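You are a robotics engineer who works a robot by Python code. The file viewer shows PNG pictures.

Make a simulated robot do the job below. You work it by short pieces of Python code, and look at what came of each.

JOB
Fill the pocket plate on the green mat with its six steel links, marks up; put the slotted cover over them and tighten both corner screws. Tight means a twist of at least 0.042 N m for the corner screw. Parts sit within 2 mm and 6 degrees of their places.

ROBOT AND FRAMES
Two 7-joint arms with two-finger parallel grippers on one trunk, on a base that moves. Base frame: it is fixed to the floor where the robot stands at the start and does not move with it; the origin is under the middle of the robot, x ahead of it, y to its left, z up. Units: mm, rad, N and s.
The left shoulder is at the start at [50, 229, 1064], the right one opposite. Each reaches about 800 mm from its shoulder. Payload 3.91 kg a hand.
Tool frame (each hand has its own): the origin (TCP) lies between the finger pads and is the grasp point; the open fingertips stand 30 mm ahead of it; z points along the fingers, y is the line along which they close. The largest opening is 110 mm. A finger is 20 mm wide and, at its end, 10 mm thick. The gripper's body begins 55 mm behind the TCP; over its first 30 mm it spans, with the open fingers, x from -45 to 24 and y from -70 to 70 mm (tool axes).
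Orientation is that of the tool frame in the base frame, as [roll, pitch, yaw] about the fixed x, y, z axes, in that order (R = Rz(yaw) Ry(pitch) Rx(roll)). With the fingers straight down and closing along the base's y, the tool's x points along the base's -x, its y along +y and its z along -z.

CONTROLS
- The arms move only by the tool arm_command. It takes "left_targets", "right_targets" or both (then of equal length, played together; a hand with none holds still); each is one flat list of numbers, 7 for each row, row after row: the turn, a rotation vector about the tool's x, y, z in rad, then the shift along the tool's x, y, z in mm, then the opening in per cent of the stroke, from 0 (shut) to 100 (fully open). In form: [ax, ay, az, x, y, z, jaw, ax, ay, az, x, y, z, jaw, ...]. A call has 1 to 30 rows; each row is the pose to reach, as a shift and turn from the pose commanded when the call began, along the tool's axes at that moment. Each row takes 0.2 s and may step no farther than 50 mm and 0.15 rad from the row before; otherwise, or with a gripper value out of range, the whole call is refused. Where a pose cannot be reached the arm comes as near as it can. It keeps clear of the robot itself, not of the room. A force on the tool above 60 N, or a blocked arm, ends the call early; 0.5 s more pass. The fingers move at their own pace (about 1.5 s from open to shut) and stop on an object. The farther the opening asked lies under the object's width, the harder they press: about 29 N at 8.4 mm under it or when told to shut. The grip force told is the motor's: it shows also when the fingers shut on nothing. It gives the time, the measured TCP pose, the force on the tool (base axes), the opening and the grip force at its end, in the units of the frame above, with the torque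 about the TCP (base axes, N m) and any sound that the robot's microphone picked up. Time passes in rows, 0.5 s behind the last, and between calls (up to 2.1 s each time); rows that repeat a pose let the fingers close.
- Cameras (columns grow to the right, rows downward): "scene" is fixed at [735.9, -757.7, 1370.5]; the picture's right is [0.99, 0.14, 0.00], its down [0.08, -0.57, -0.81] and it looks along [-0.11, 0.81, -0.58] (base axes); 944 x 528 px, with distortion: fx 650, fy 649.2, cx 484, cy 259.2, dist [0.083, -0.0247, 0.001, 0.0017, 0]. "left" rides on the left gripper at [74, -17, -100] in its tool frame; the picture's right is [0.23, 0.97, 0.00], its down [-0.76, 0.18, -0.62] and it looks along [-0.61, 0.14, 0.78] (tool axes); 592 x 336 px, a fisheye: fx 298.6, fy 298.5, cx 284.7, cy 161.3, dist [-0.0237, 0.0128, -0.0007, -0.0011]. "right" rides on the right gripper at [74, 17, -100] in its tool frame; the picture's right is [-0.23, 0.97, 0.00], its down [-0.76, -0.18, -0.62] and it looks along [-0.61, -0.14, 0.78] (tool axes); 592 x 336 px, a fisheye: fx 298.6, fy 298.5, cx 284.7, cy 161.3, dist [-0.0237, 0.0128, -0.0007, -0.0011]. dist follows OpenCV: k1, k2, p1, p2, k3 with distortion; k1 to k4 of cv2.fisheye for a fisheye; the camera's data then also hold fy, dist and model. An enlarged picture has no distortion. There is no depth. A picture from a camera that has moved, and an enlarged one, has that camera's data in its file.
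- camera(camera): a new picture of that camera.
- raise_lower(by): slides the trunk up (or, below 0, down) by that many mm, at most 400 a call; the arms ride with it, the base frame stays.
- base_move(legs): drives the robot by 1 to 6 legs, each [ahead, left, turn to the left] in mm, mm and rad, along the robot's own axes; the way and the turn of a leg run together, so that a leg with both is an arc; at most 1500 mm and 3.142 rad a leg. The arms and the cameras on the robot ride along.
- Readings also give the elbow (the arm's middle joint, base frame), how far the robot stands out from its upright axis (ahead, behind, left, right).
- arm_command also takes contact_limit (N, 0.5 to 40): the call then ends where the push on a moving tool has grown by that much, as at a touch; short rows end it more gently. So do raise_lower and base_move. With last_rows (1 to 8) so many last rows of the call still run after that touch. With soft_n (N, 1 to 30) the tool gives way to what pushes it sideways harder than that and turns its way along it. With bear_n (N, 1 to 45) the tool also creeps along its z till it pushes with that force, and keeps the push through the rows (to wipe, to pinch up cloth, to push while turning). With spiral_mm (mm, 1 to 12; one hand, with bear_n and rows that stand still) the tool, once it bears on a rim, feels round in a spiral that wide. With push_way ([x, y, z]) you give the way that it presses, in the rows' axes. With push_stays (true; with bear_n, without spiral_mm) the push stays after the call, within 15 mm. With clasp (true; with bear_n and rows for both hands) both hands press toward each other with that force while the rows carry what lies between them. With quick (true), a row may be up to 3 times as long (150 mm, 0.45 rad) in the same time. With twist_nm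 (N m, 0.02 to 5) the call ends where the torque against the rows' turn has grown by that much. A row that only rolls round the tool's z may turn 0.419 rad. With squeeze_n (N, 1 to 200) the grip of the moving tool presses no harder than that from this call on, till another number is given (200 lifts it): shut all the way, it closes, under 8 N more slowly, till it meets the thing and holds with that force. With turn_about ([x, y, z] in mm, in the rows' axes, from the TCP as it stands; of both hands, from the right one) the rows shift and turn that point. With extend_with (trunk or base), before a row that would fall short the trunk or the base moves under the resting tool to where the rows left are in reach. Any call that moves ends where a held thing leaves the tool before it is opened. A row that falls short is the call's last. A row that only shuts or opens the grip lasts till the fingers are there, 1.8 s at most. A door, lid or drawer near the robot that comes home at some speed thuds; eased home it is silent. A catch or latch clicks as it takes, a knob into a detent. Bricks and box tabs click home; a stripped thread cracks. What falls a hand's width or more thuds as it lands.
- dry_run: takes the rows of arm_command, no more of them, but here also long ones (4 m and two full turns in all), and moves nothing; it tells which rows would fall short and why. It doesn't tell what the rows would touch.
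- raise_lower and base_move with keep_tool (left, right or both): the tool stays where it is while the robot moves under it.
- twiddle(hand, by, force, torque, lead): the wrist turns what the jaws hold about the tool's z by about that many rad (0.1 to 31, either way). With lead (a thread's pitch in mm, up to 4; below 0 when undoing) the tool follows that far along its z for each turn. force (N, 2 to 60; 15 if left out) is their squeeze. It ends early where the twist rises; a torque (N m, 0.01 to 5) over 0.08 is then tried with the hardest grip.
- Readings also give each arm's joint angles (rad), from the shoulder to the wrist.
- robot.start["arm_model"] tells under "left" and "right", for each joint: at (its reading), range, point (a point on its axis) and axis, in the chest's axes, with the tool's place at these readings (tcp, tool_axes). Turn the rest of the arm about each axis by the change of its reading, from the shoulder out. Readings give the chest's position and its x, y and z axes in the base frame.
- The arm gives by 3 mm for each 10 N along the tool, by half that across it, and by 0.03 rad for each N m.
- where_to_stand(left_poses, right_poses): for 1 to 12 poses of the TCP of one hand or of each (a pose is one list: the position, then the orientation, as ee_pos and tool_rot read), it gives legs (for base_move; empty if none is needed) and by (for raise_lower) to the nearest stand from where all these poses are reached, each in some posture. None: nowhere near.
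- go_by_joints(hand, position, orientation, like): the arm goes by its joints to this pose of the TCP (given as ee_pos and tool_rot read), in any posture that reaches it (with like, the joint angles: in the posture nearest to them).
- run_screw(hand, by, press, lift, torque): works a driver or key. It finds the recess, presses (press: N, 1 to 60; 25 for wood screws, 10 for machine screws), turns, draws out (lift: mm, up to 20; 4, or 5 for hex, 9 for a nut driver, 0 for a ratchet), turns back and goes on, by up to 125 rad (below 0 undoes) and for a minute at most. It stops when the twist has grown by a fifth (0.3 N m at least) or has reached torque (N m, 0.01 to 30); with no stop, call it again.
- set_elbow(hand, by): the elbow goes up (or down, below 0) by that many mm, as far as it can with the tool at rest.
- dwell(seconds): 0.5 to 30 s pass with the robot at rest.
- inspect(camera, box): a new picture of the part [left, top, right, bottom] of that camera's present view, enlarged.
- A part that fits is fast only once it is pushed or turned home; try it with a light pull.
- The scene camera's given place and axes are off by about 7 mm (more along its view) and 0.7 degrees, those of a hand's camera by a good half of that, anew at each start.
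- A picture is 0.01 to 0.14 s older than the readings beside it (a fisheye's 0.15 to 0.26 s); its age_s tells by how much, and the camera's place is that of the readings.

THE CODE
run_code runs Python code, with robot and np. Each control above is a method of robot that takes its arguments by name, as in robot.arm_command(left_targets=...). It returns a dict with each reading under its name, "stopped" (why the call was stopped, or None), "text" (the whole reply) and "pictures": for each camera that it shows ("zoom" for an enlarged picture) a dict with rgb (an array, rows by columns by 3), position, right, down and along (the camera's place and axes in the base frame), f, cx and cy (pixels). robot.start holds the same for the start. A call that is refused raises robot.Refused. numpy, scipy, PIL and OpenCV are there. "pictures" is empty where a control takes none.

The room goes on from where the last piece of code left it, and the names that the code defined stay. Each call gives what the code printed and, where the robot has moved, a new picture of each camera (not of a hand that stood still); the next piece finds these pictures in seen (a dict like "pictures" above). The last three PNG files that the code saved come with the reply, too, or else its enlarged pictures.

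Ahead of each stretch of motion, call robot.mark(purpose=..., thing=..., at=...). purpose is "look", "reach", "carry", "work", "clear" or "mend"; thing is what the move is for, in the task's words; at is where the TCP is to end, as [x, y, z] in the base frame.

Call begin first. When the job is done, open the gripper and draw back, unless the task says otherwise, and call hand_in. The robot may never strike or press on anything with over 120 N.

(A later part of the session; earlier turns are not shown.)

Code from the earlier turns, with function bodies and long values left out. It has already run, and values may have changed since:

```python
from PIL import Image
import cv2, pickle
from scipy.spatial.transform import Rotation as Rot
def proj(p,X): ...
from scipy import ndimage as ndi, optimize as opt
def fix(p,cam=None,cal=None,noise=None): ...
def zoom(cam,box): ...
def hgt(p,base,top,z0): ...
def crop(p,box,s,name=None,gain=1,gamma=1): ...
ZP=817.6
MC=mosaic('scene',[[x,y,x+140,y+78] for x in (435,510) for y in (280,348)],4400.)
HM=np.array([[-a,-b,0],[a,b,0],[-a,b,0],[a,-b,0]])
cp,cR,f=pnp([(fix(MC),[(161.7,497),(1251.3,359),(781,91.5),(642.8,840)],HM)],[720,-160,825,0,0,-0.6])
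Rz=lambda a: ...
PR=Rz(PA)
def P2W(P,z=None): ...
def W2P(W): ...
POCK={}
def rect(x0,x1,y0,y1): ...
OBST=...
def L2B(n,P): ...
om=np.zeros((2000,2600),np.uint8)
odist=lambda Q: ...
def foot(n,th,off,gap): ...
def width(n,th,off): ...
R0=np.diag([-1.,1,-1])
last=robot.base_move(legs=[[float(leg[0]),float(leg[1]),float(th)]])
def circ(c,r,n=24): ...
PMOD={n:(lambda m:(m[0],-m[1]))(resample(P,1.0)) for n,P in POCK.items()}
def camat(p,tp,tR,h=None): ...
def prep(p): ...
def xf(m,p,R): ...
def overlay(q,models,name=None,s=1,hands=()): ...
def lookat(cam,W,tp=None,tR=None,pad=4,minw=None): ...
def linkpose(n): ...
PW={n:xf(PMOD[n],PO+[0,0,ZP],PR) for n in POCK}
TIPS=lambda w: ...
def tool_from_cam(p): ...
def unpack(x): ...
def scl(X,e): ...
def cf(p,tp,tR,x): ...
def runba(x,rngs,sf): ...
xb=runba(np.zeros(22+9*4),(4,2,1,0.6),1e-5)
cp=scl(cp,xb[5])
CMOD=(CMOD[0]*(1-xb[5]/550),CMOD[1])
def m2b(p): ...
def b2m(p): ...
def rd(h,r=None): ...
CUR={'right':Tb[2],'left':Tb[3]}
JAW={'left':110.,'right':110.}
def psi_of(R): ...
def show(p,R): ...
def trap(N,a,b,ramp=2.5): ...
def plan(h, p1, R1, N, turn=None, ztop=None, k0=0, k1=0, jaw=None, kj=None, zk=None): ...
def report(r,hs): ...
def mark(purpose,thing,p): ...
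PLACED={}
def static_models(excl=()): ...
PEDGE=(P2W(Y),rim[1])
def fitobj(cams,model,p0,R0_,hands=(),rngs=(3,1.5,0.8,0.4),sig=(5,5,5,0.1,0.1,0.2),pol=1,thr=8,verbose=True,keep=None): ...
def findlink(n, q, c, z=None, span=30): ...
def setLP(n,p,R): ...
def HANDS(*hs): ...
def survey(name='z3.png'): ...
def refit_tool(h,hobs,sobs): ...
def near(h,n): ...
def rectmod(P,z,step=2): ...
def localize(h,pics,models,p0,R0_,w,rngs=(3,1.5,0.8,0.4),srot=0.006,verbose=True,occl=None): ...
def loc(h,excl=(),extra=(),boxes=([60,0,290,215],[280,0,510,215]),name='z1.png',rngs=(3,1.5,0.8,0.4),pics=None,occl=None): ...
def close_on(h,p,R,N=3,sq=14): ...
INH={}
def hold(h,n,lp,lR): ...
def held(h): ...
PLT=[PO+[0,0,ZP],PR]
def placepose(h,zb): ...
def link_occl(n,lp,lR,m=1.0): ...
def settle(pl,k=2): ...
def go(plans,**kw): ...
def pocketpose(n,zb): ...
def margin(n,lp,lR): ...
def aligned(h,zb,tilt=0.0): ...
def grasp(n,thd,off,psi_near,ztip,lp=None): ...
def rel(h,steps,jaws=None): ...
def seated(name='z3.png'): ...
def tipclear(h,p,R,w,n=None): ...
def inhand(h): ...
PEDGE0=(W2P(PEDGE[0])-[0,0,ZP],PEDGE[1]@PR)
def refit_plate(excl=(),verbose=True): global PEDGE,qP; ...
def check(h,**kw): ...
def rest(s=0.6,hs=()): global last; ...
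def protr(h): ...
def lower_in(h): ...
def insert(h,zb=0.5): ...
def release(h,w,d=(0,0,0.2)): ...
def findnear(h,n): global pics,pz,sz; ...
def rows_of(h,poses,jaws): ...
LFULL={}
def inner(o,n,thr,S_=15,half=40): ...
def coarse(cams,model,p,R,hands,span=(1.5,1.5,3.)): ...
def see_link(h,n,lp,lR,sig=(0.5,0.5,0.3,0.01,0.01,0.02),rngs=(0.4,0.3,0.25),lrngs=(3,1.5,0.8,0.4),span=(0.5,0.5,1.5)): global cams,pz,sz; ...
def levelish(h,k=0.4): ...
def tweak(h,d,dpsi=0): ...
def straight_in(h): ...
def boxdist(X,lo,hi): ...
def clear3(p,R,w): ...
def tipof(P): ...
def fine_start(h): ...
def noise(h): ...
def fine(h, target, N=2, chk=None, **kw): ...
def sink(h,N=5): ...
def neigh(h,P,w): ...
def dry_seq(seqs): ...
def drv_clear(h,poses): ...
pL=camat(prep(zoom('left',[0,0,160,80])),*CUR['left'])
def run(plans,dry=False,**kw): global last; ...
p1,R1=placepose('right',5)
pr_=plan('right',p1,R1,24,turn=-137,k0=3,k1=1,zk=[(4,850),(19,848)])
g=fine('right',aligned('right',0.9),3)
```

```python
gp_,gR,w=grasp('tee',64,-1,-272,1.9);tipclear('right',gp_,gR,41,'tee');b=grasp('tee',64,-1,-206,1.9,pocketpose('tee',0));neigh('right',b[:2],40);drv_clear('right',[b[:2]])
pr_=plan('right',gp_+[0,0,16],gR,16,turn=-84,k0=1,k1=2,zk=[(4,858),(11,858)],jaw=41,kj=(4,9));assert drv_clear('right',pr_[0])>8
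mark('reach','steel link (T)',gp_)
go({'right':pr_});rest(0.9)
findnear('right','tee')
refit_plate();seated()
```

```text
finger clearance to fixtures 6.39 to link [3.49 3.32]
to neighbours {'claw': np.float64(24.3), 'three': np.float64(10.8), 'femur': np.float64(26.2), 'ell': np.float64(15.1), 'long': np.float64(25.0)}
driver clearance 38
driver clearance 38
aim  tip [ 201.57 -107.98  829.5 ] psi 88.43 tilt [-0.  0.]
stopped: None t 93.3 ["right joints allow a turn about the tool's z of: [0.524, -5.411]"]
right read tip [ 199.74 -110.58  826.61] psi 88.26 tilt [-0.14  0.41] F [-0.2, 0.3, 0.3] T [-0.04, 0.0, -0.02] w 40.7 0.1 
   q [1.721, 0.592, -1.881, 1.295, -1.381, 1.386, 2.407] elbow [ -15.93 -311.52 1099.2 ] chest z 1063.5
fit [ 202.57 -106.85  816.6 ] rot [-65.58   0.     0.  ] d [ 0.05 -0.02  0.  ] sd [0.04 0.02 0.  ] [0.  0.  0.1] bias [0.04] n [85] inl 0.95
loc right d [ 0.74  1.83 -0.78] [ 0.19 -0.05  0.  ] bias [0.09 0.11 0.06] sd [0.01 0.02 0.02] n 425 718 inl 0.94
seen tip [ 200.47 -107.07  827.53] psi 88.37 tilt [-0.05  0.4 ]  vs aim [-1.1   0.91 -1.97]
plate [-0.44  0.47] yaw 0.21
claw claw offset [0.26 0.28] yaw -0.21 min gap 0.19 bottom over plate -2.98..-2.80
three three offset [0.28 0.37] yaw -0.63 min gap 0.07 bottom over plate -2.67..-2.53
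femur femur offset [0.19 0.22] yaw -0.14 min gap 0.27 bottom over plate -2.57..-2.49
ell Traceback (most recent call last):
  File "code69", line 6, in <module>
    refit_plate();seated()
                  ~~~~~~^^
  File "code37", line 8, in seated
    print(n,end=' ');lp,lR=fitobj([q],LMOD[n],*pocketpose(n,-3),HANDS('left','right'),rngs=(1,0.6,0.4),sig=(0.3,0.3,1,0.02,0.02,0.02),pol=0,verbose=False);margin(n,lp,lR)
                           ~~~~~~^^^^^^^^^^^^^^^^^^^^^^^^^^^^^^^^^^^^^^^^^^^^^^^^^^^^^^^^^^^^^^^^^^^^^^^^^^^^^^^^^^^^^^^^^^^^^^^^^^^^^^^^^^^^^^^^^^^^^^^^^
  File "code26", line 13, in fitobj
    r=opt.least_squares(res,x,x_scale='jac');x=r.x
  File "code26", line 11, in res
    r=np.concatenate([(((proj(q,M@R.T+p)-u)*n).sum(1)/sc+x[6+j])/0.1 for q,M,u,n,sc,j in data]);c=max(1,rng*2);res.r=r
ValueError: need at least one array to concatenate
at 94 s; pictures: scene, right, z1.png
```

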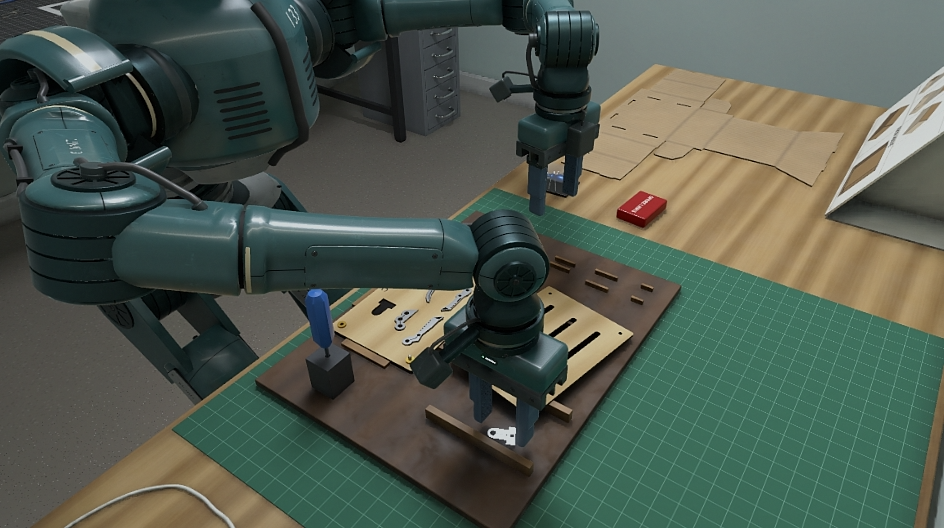

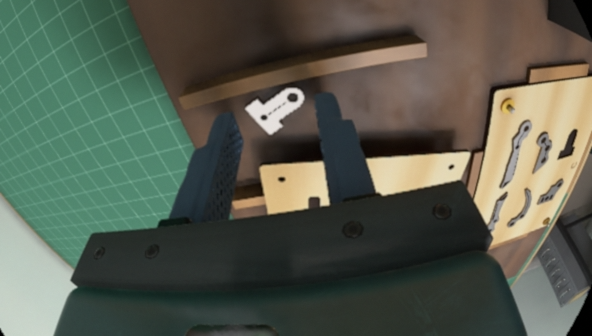

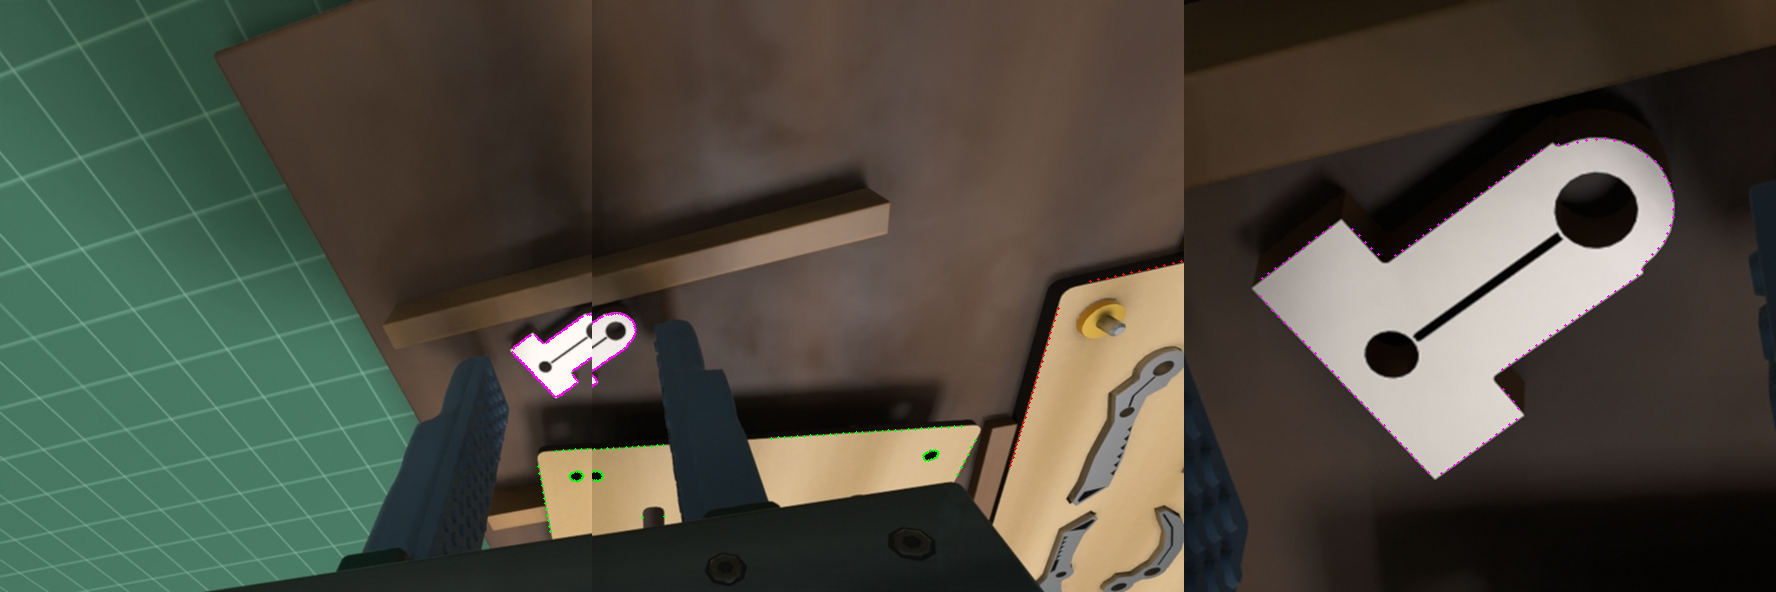

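```python
def set_plate(x,y,yaw):
    global PEDGE
    p,R=P2W([x,y],ZP),PR@Rz(np.radians(yaw));PLT[:]=[p,R];PEDGE=xf(PEDGE0,p,R)
    for n in POCK: PW[n]=xf(PMOD[n],p,R)
set_plate(-0.5,0.08,0.04)
run({'right':plan('right',gp_,gR,4,k1=1)},contact_limit=5);rest(0.7)
pz=near('right','tee');loc('right',extra=[pz],name=None)
tp,tR=CUR['right'];d=tR.T@(gp_-tp);print('left to go',d)
if np.linalg.norm(d)<2:
    run({'right':([(tp+tR@d*0.6,tR)]*2,[JAW['right'],0])},squeeze_n=16);rest(0.5)
    lp,lR=see_link('right','tee',*linkpose('tee'),span=(1.5,1.5,3))
    hold('right','tee',lp,lR);print(INH['right'][1],Rot.from_matrix(R0@INH['right'][2]).as_euler('zyx',degrees=True))
```

```text
aim  tip [ 201.57 -107.98  813.5 ] psi 88.43 tilt [-0.  0.]
stopped: None t 95.4 ["right joints allow a turn about the tool's z of: [0.524, -5.411]"]
right read tip [ 200.72 -112.43  811.59] psi 88.31 tilt [-0.27 -0.28] F [0.0, 0.2, 0.4] T [0.03, -0.01, 0.0] w 40.7 0.0 
   q [1.698, 0.581, -1.89, 1.281, -1.395, 1.37, 2.405] elbow [ -11.7  -309.47 1095.7 ] chest z 1063.5
loc right d [1.38 1.55 1.58] [-0.07  0.12  0.02] bias [0.07 0.1  0.06] sd [0.01 0.02 0.02] n 391 617 inl 0.96
seen tip [ 201.74 -108.29  814.18] psi 88.39 tilt [-0.21 -0.26]  vs aim [ 0.17 -0.31  0.68]
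left to go [-0.17  0.28  0.68]
aim  tip [ 201.57 -108.19  813.77] psi 88.39 tilt [-0.21 -0.26]
stopped: None t 97.1 ["right joints allow a turn about the tool's z of: [0.524, -5.411]"]
right read tip [ 201.77 -111.15  812.19] psi 88.31 tilt [-0.27 -0.28] F [0.8, 0.4, 0.4] T [-0.02, 0.03, 0.02] w 31.8 14.5 
   q [1.698, 0.581, -1.89, 1.279, -1.395, 1.37, 2.405] elbow [ -13.84 -309.18 1089.5 ] chest z 1063.5
loc right d [0.54 1.3  0.44] [-0.07 -0.02  0.01] bias [0.07 0.06] sd [0.03 0.04 0.02] n 110 635 inl 0.97
seen tip [ 201.62 -108.29  813.42] psi 88.36 tilt [-0.19 -0.32]  vs aim [ 0.04 -0.1  -0.35]
fit [ 202.63 -106.37  816.23] rot [-65.71  -0.34   1.06] d [ 0.03  0.19 -0.37] sd [0.02 0.02 0.04] [0.15 0.14 0.09] bias [-0. -0.] n [193, 137] inl 0.93
[-1.93 -0.95 27.17] [-154.08   -1.39   -0.49]
at 98 s; pictures: scene, right, z2.png
```

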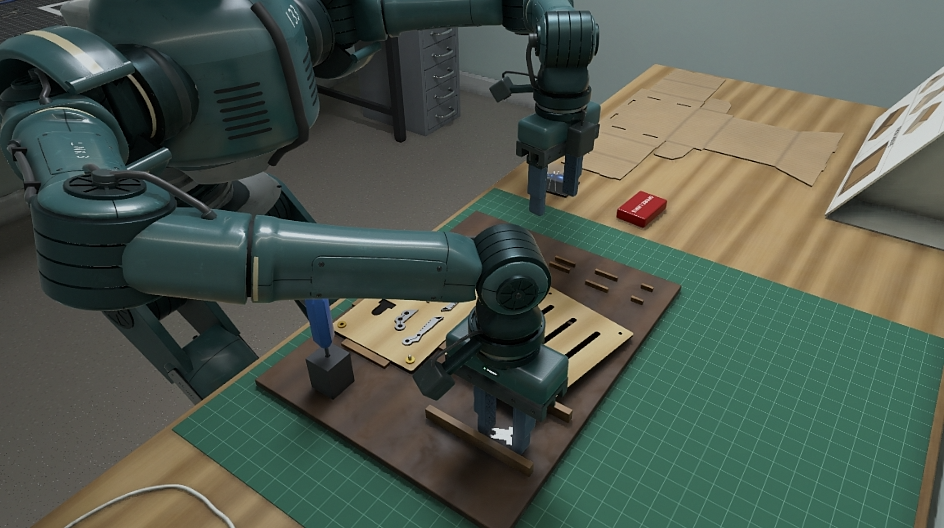

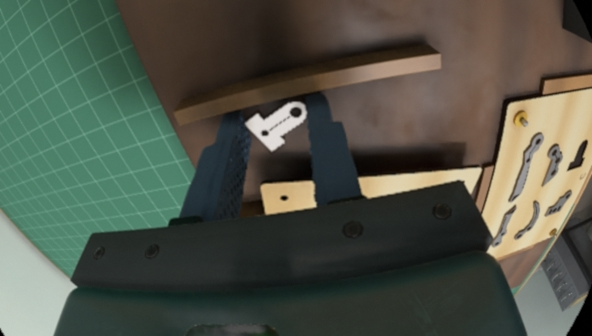

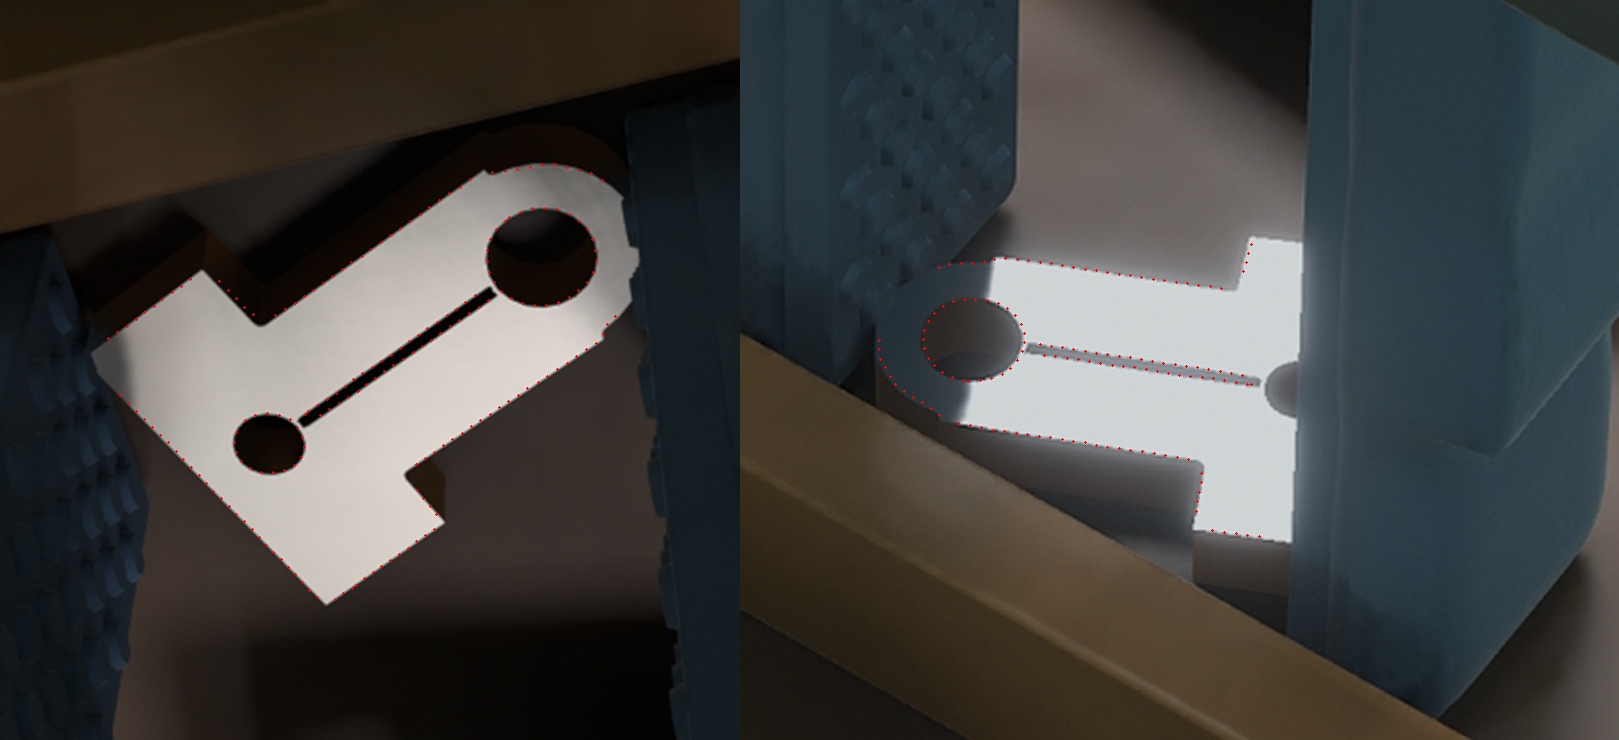

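```python
levelish('right',0.2)
p1,R1=placepose('right',5);print(show(p1,R1))
pr_=plan('right',p1,R1,17,turn=66,k0=2,k1=2,zk=[(4,858),(12,855)]);assert drv_clear('right',pr_[0])>8
mark('carry','steel link (T)',placepose('right',-1.6)[0])
go({'right':pr_});rest(0.9)
check('right',sig=(0.5,0.5,0.5,0.03,0.03,0.02));print(INH['right'][1],Rot.from_matrix(R0@INH['right'][2]).as_euler('zyx',degrees=True))
```

```text
tip [-35.36 -28.7  824.79] psi 154.12 tilt [ 0.21 -0.21]
driver clearance 18
aim  tip [-35.36 -28.7  824.79] psi 154.12 tilt [ 0.21 -0.21]
stopped: None t 101.3 ["right joints allow a turn about the tool's z of: [0.873, -5.061]"]
right read tip [-35.48 -31.86 823.5 ] psi 153.98 tilt [ 0.11 -0.16] F [0.4, 0.3, -1.2] T [0.01, -0.01, 0.01] w 31.8 13.4 
   q [1.782, 0.634, -1.862, 2.196, -1.529, 1.339, 2.128] elbow [ -21.18 -324.3  1113.7 ] chest z 1063.7
plate [-0.44  0.48] yaw 0.18
loc right d [ 1.07 -0.3   0.38] [ 0.05 -0.06 -0.07] bias [0.03 0.05] sd [0.04 0.03 0.06] n 207 21 inl 1.00
seen tip [-34.34 -30.11 824.43] psi 153.98 tilt [ 0.19 -0.11]  vs aim [ 1.02 -1.41 -0.36]
fit [-35.52 -28.47 827.49] rot [0.09 0.31 0.35] d [ 0.18 -0.15  0.24] sd [0.01 0.03 0.03] [0.08 0.1  0.07] bias [-0.01 -0.03] n [193, 188] inl 0.96
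tee offset [ 1.01 -1.76] yaw -0.09 min gap -1.39 bottom over plate 4.77..5.03
[-1.77 -0.96 26.93] [-153.89   -0.66   -0.19]
at 102 s; pictures: scene, right, z2.png
```

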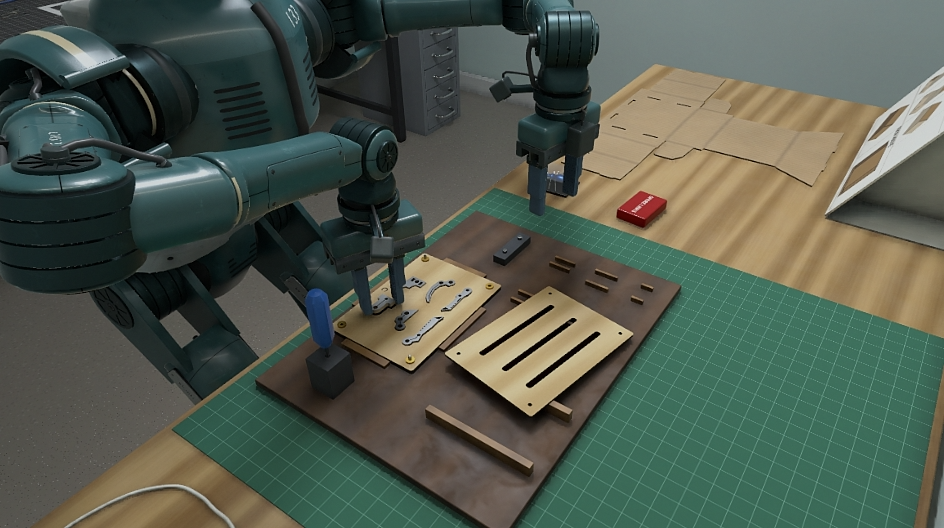

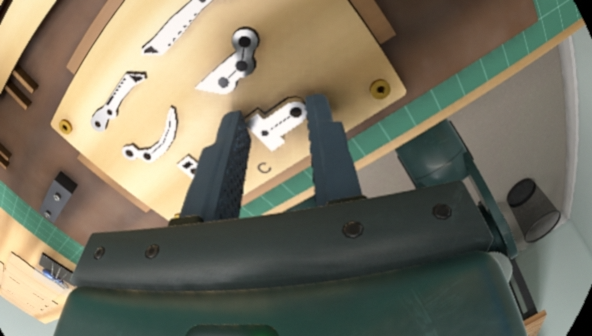

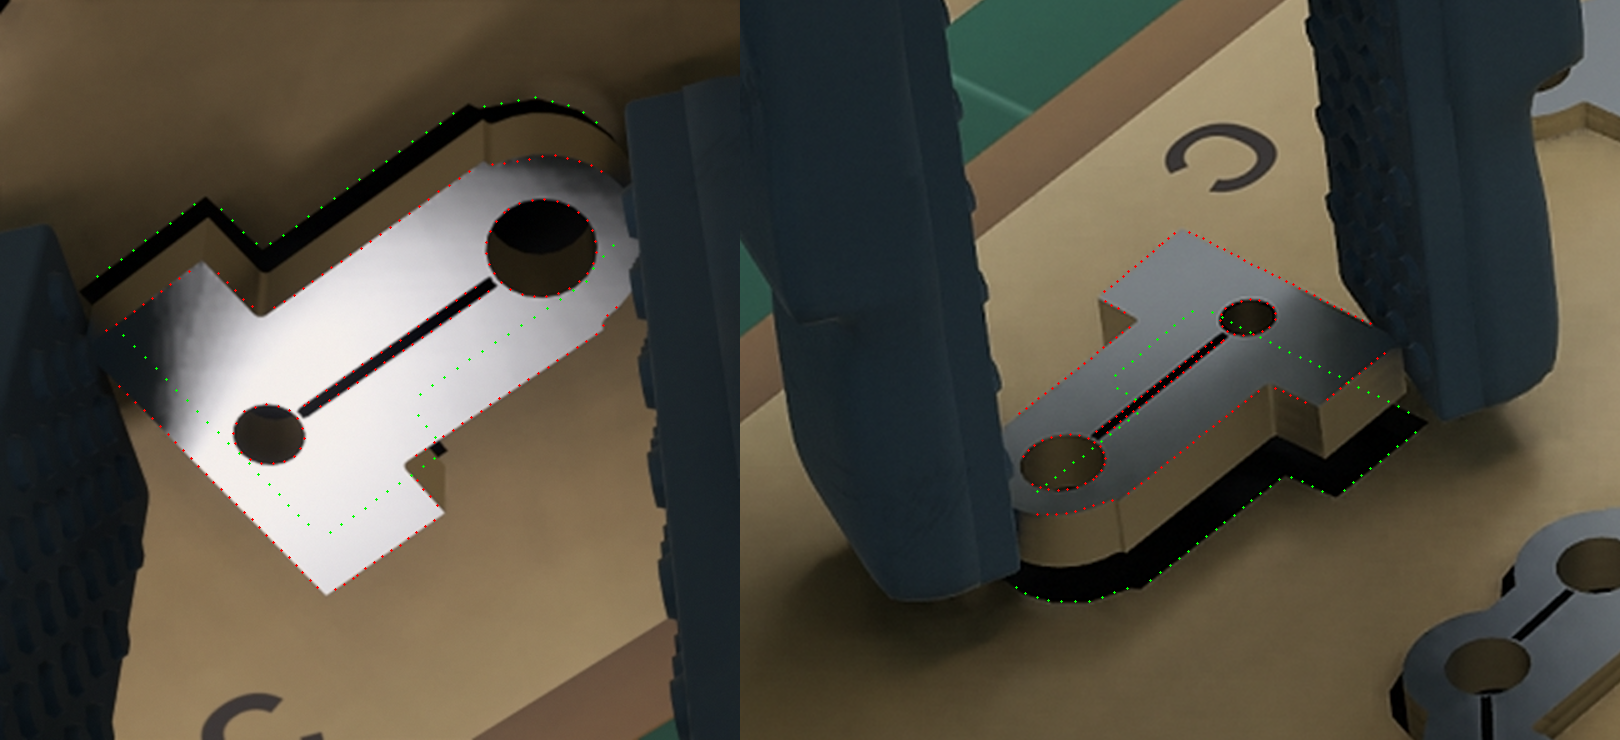

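```python
fine_start('right');g=fine('right',aligned('right',0.9),3)
if g>-0.1: sink('right')
```

```text
aim  tip [-35.35 -28.35 820.44] psi 154.07 tilt [ 0.19 -0.11]
stopped: None t 103.1 ["right joints allow a turn about the tool's z of: [0.873, -5.061]"]
right read tip [-37.61 -30.21 819.4 ] psi 153.98 tilt [ 0.11 -0.16] F [0.2, -0.9, 0.1] T [-0.01, -0.01, 0.02] w 31.8 13.9 
   q [1.773, 0.627, -1.868, 2.196, -1.541, 1.333, 2.138] elbow [ -18.9  -320.75 1109.1 ] chest z 1063.7
right F [0.3, -0.1, -0.6] T [-0.01, 0.0, 0.06] w 31.8 t 103.9
plate [-0.43  0.48] yaw 0.18
loc right d [1.32 0.49 0.41] [ 0.02 -0.04 -0.04] bias [0.03 0.05] sd [0.04 0.03 0.05] n 203 21 inl 1.00
seen tip [-35.55 -28.22 820.33] psi 153.98 tilt [ 0.19 -0.1 ]  vs aim [-0.2   0.13 -0.11]
fit [-36.7  -26.59 823.46] rot [0.08 0.27 0.36] d [ 0.04 -0.02  0.07] sd [0.01 0.03 0.03] [0.07 0.1  0.07] bias [-0.01 -0.03] n [195, 185] inl 0.98
tee offset [-0.16  0.12] yaw -0.09 min gap 0.42 bottom over plate 0.74..0.99
noise now [-0.1   0.07 -0.05]
aim  tip [-35.39 -28.34 817.81] psi 154.08 tilt [ 0.19 -0.1 ]
stopped: None t 105.0 ["right joints allow a turn about the tool's z of: [0.873, -5.061]"]
right read tip [-36.9  -30.54 818.5 ] psi 153.98 tilt [ 0.11 -0.16] F [-0.5, 0.0, -0.5] T [0.02, -0.01, 0.0] w 31.8 13.7 
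   q [1.77, 0.625, -1.869, 2.196, -1.546, 1.33, 2.138] elbow [ -19.18 -322.   1111.2 ] chest z 1063.7
right F [-0.2, 1.1, 0.6] T [0.01, 0.01, -0.02] w 31.8 t 105.8
plate [-0.43  0.48] yaw 0.18
loc right d [1.12 0.72 0.62] [ 0.   -0.05 -0.04] bias [0.03 0.05] sd [0.04 0.03 0.05] n 202 22 inl 1.00
seen tip [-35.5  -28.26 818.83] psi 153.98 tilt [ 0.19 -0.1 ]  vs aim [-0.11  0.07  1.02]
fit [-36.66 -26.62 821.92] rot [0.06 0.33 0.4 ] d [-0.02  0.01 -0.04] sd [0.01 0.03 0.03] [0.07 0.1  0.07] bias [-0.01 -0.03] n [196, 187] inl 0.96
tee offset [-0.13  0.09] yaw -0.11 min gap 0.45 bottom over plate -0.82..-0.53
noise now [-0.07  0.05  0.66]
at 106 s; pictures: scene, right, z2.png
```

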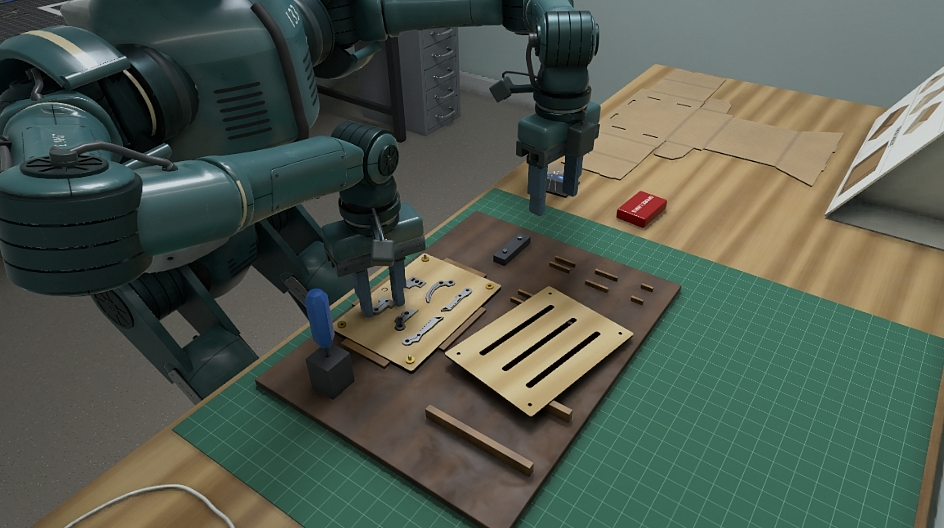

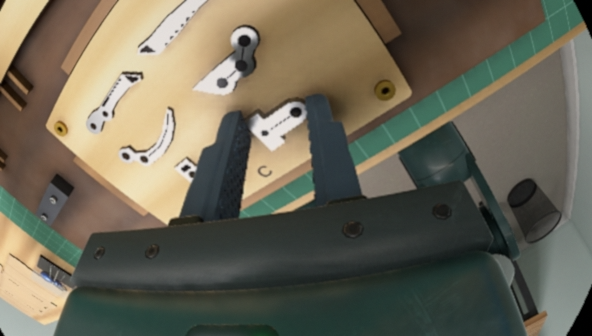

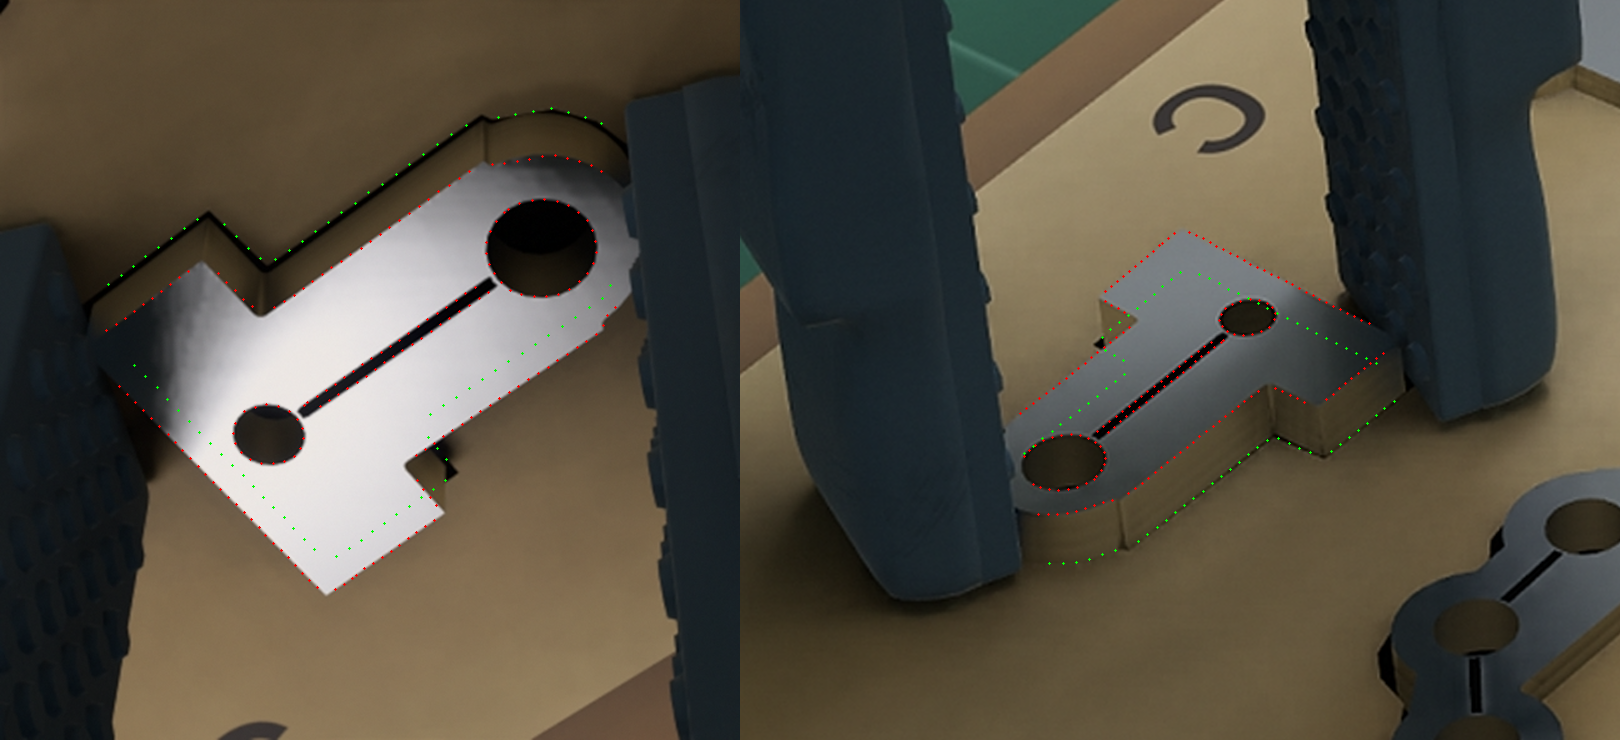

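```python
n=INH['right'][0];mark('clear','steel link',CUR['right'][0])
run({'right':rel('right',[[0,0,-0.4]]*3,[0,0,39])});del INH['right'];PLACED[n]=1;rest(0.6)
refit_plate();pics=loc('right',name=None)
def seated(name='z3.png',extra=()):
    q=fix(prep(zoom('scene',[355,265,490,355])))
    for n in PLACED:
        try: lp,lR=fitobj([q]+list(extra),LFULL[n],*coarse([q],LFULL[n],*pocketpose(n,-2.9),HANDS('left','right'),(0.7,0.7,2)),HANDS('left','right'),rngs=(0.5,0.4,0.3),sig=(0.3,0.3,1,0.02,0.02,0.02),pol=0,verbose=False);margin(n,lp,lR);PLACED[n]=(lp,lR)
        except ValueError: print(n,'hidden')
    overlay(q,[],name,1.5)
seated(extra=[camat(p,*CUR['right']) for p in pics])
```

```text
aim  tip [-35.5  -28.26 818.43] psi 153.98 tilt [ 0.19 -0.1 ]
stopped: None t 106.7 ["right joints allow a turn about the tool's z of: [0.873, -5.061]"]
right read tip [-35.42 -29.06 816.79] psi 154.43 tilt [-0.01 -0.03] F [-0.8, 0.2, -0.6] T [-0.03, -0.01, 0.02] w 39.0 0.0 
   q [1.766, 0.623, -1.869, 2.19, -1.546, 1.33, 2.126] elbow [ -17.89 -322.37 1109.6 ] chest z 1063.7
plate [-0.43  0.48] yaw 0.18
loc right d [1.02 0.56 0.46] [-0.09 -0.05  0.27] bias [0.03 0.05] sd [0.04 0.03 0.05] n 199 19 inl 1.00
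seen tip [-34.74 -27.75 818.07] psi 154.48 tilt [ 0.18 -0.13]  vs aim [ 0.76  0.52 -0.35]
claw offset [0.2  0.27] yaw -0.16 min gap 0.24 bottom over plate -3.00..-2.79
three offset [-0.02  0.74] yaw -0.72 min gap -0.13 bottom over plate -3.09..-2.92
femur offset [-0.14  0.68] yaw -0.06 min gap -0.12 bottom over plate -2.97..-2.92
ell offset [ 0.35 -0.15] yaw 0.10 min gap 0.21 bottom over plate -2.92..-2.74
long offset [-0.41  0.04] yaw 0.33 min gap 0.02 bottom over plate -3.00..-2.94
tee offset [ 0.27 -0.07] yaw -0.10 min gap 0.32 bottom over plate -2.96..-2.93
at 107 s; pictures: scene, right, z3.png
```

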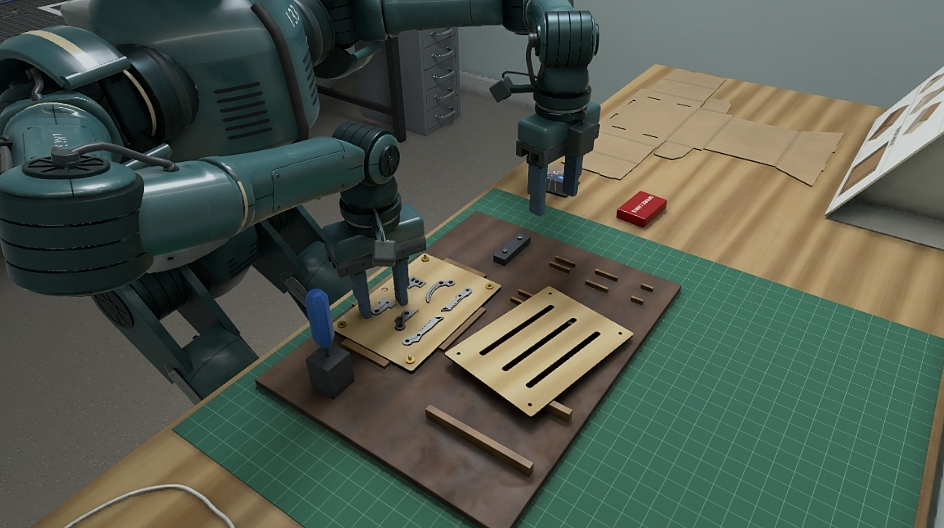

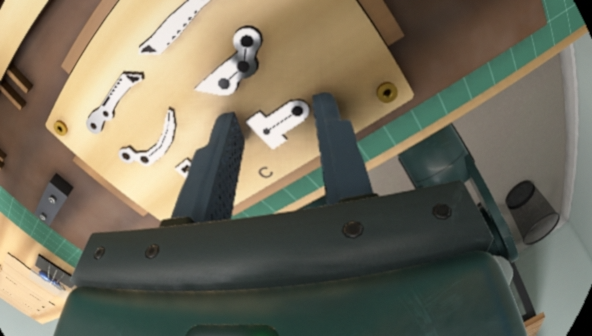

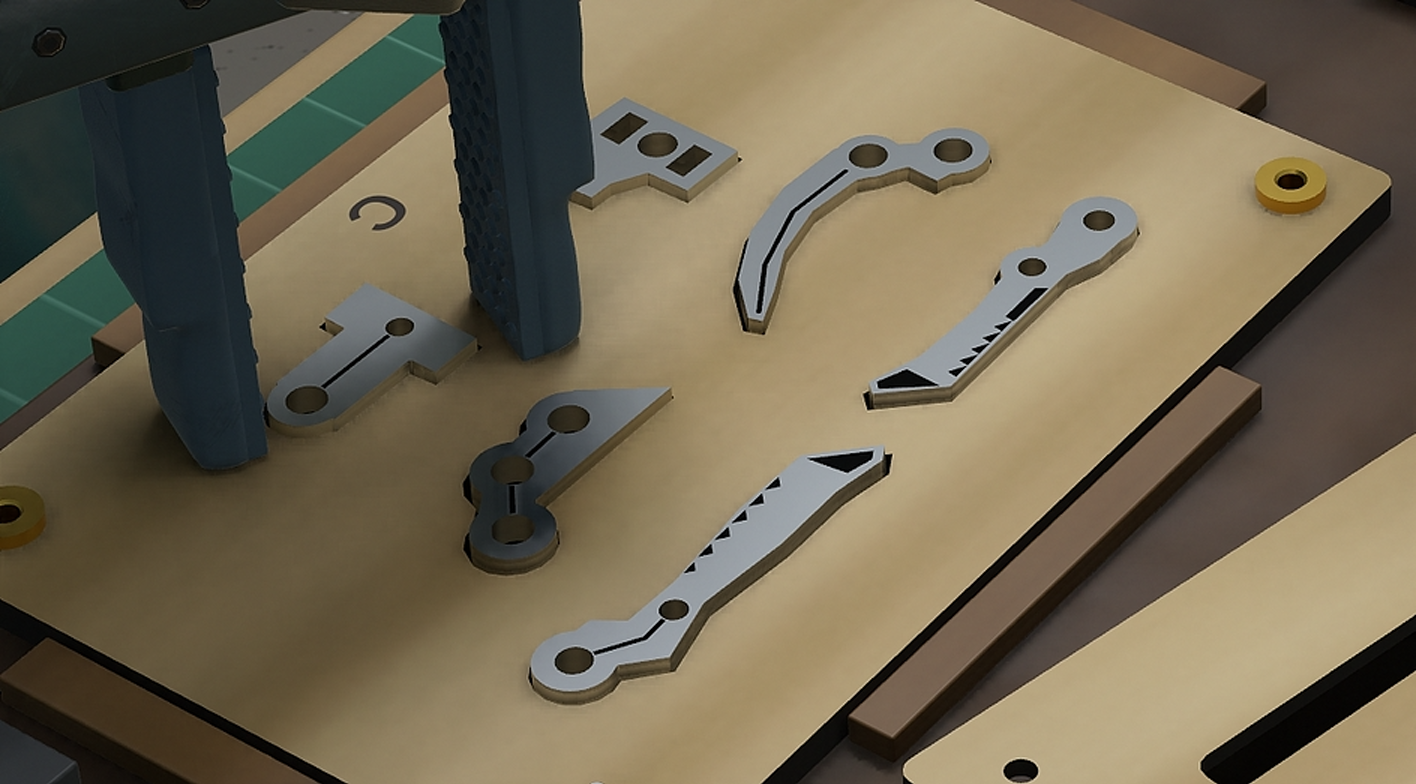

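```python
def PL2W(P): return PLT[0]+np.array(P,float)@PLT[1].T
def W2PL(W): return (np.array(W)-PLT[0])@PLT[1]
POST={};ims=[]
for k,c in zip('ABCD',HM):
    W=PL2W([c[0],c[1],2.4]);s_=fix(lookat('scene',[W],minw=[90,50]));cs=[s_]
    if k in 'AB': cs.append(camat(lookat('right',[W],*CUR['right'],minw=[60,60]),*CUR['right']))
    else: W=PL2W([c[0],c[1],zw])
    p,R=fitobj(cs,circ([0,0,0],5.5,60),W,PLT[1],HANDS('right'),rngs=(0.8,0.5,0.3),sig=(2,2,2 if k in 'AB' else 1e-3,1e-5,1e-5,1e-5),pol=0,thr=4,verbose=False)
    POST[k]=W2PL(p);print(k,POST[k]);zw=np.mean([POST[j][2] for j in POST])
    u=proj(s_,p)[0];ims.append(overlay(crop(s_,(u[0]-65,u[1]-75,u[0]+65.01,u[1]+55.01),3),[circ(p,5.5,40),circ(p,2,16),circ(p+[0,0,5.5],1.2,10)]))
Image.fromarray(np.hstack(ims)).save('z1.png')
qC=fix(prep(zoom('scene',[435,280,640,420])));prep(MC)
cp,cR=fitobj([qC,pL],CMOD,cp,cR,HANDS('left','right'),rngs=(1,0.5,0.3))
for c in HM*(1-xb[5]/550):
    p,R=fitobj([fix(MC)],(lambda m:(m[0],-m[1]))(circ([0,0,0],2.25,30)),cp+cR@c,cR,rngs=(0.6,0.3),sig=(2,2,1e-3,1e-5,1e-5,1e-5),verbose=False);print('hole',cR.T@(p-cp))
print('thick',hgt(MC,(71,512),(71,497),826),hgt(MC,(1337,376),(1338,362),819))
def clasp_poses(cp,cR,gap,dz=-5.5,yl=8,yr=-8):
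    return {'left':(cp+cR@[-66.85-10-gap,yl,dz+30],cR@R0),'right':(cp+cR@[66.85+10+gap,yr,dz+30],cR@Rz(np.pi)@R0)}
A=clasp_poses(cp,cR,3);Bq=clasp_poses(PL2W([0,0,5.4]),PLT[1],0);U=clasp_poses(cp+[0,0,25],cR,-3)
for h in A: print(h,show(*A[h]),'|',show(*Bq[h]));drv_clear(h,[Bq[h]])
dry_seq({'left':[(CUR['left'],0),(A['left'],0),(U['left'],0),(Bq['left'],0)],'right':[(U['right'],0),(A['right'],0),(U['right'],0),(Bq['right'],0)]})
```

```text
A [-55.23 -82.32   2.21]
B [54.21 83.04  2.32]
C [-55.28  82.9    2.27]
D [ 54.3  -82.16   2.27]
fit [168.76  22.68 825.51] rot [-9.97 -0.07 -2.62] d [-0.12 -0.05  0.12] sd [0.01 0.01 0.01] [0.01 0.01 0.01] bias [0.01 0.16] n [454, 198] inl 0.84
hole [-54.71 -82.63  -0.  ]
hole [54.88 82.54 -0.01]
hole [-54.7   82.61  -0.  ]
hole [ 54.87 -82.66  -0.  ]
thick (array([ 610.91, -226.05,  826.  ]), np.float64(3.57), array([-0.84,  0.05])) (array([ 827.3 , -151.98,  819.  ]), np.float64(3.35), array([1.45, 0.26]))
left tip [ 91.51  44.11 818.93] psi -9.97 tilt [ 0.07 -2.61] | tip [-77.31   8.24 817.5 ] psi 0.18 tilt [0. 0.]
driver clearance 89
right tip [246.02   0.74 821.1 ] psi 170.03 tilt [ 0.07 -2.61] | tip [ 76.44  -7.29 817.5 ] psi -179.82 tilt [0. 0.]
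driver clearance 73
DRY every row is in reach
at 107 s; pictures: scene, z1.png
```

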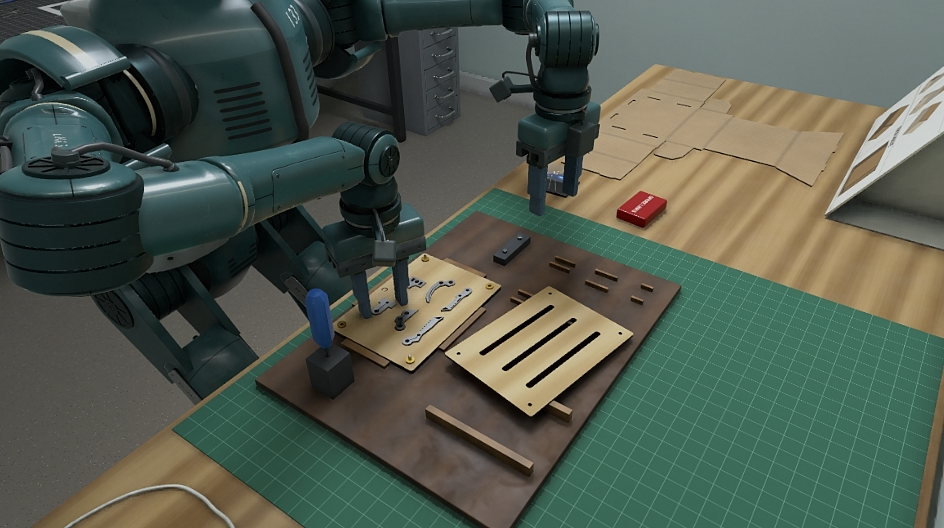

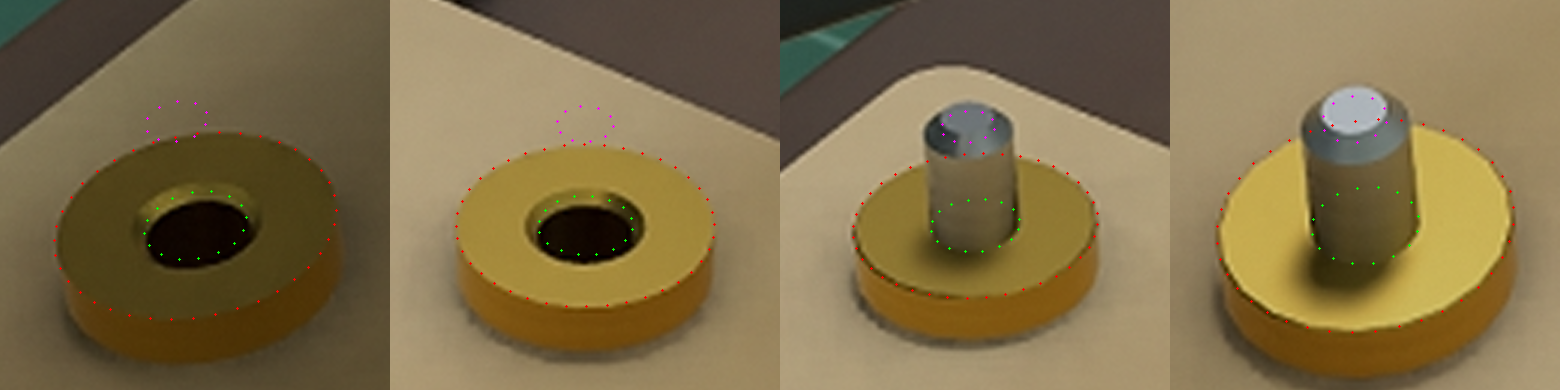

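```python
for s in(0,-15):
    A=clasp_poses(cp,cR,3,yl=s,yr=-s);Bq=clasp_poses(PL2W([0,0,5.4]),PLT[1],-3,yl=s,yr=-s);U=clasp_poses(cp+[0,0,25],cR,-3,yl=s,yr=-s)
    dry_seq({'left':[(CUR['left'],0),(A['left'],0),(U['left'],0),(Bq['left'],0)],'right':[(U['right'],0),(A['right'],0),(U['right'],0),(Bq['right'],0)]})
A=clasp_poses(cp,cR,3.5,dz=7,yl=5,yr=-5)
pr_=plan('right',*A['right'],16,k0=1,k1=2,zk=[(4,862),(10,862)],jaw=70,kj=(4,9));assert drv_clear('right',pr_[0])>8
pl=plan('left',*A['left'],16,k0=4,k1=1,zk=[(4,tipof(CUR['left'])[2])],jaw=70,kj=(4,9))
mark('reach','slotted cover',clasp_poses(cp,cR,0,dz=-4.8,yl=5,yr=-5)['right'][0])
go({'left':pl,'right':pr_});rest(0.9,['left','right'])
def static_models(excl=()):
    ms=[PEDGE]+([] if 'cover' in excl else [xf(CMOD,cp,cR)])
    return ms
WIDE=([0,0,290,215],[280,0,592,215])
pl_=loc('left',boxes=WIDE,name='z1.png');pr2_=loc('right',boxes=WIDE,name='z2.png')
```

```text
DRY every row is in reach
DRY every row is in reach
driver clearance 40
aim  tip [ 90.48  41.81 831.55] psi -9.97 tilt [ 0.07 -2.61]
aim  tip [247.02   4.18 833.46] psi 170.03 tilt [ 0.07 -2.61]
stopped: None t 110.9 ["left joints allow a turn about the tool's z of: [0.698, -5.236]", "right joints allow a turn about the tool's z of: [2.094, -3.84]"]
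left read tip [ 90.81  40.33 831.44] psi -10.14 tilt [ 0.19 -2.51] F [-0.4, -0.2, -0.4] T [0.02, 0.01, -0.01] w 69.3 0.1 
   q [1.517, 0.087, -1.538, 1.344, -1.613, 1.548, -2.206] elbow [ -59.8   313.85 1051.  ] chest z 1064.9
right read tip [246.4    1.33 831.95] psi 169.83 tilt [ 0.18 -2.92] F [0.0, 0.7, -0.7] T [0.02, 0.0, -0.02] w 69.8 0.0 
   q [1.627, 0.122, -1.787, 0.707, -1.414, 1.51, 0.892] elbow [   9.87 -170.19 1078.1 ] chest z 1064.9
left F [0.7, -0.3, 0.8] T [-0.02, 0.0, -0.02] w 69.3 t 111.8
right F [-0.3, 0.5, -0.5] T [0.02, -0.03, 0.0] w 69.8 t 111.8
loc left d [0.4  1.65 0.4 ] [ 0.08 -0.07 -0.11] bias [0.02 0.16] sd [0.02 0.02 0.01] n 355 295 inl 0.78
seen tip [ 90.25  42.88 831.94] psi -10.17 tilt [ 0.15 -2.46]  vs aim [-0.23  1.06  0.39]
loc right d [-1.26  1.43  0.87] [-0.11  0.03 -0.06] bias [0.05 0.21] sd [0.01 0.01 0.01] n 182 1986 inl 0.95
seen tip [244.9    3.57 833.73] psi 169.87 tilt [ 0.15 -2.88]  vs aim [-2.12 -0.61  0.28]
at 112 s; pictures: scene, right, left, z1.png, z2.png
```

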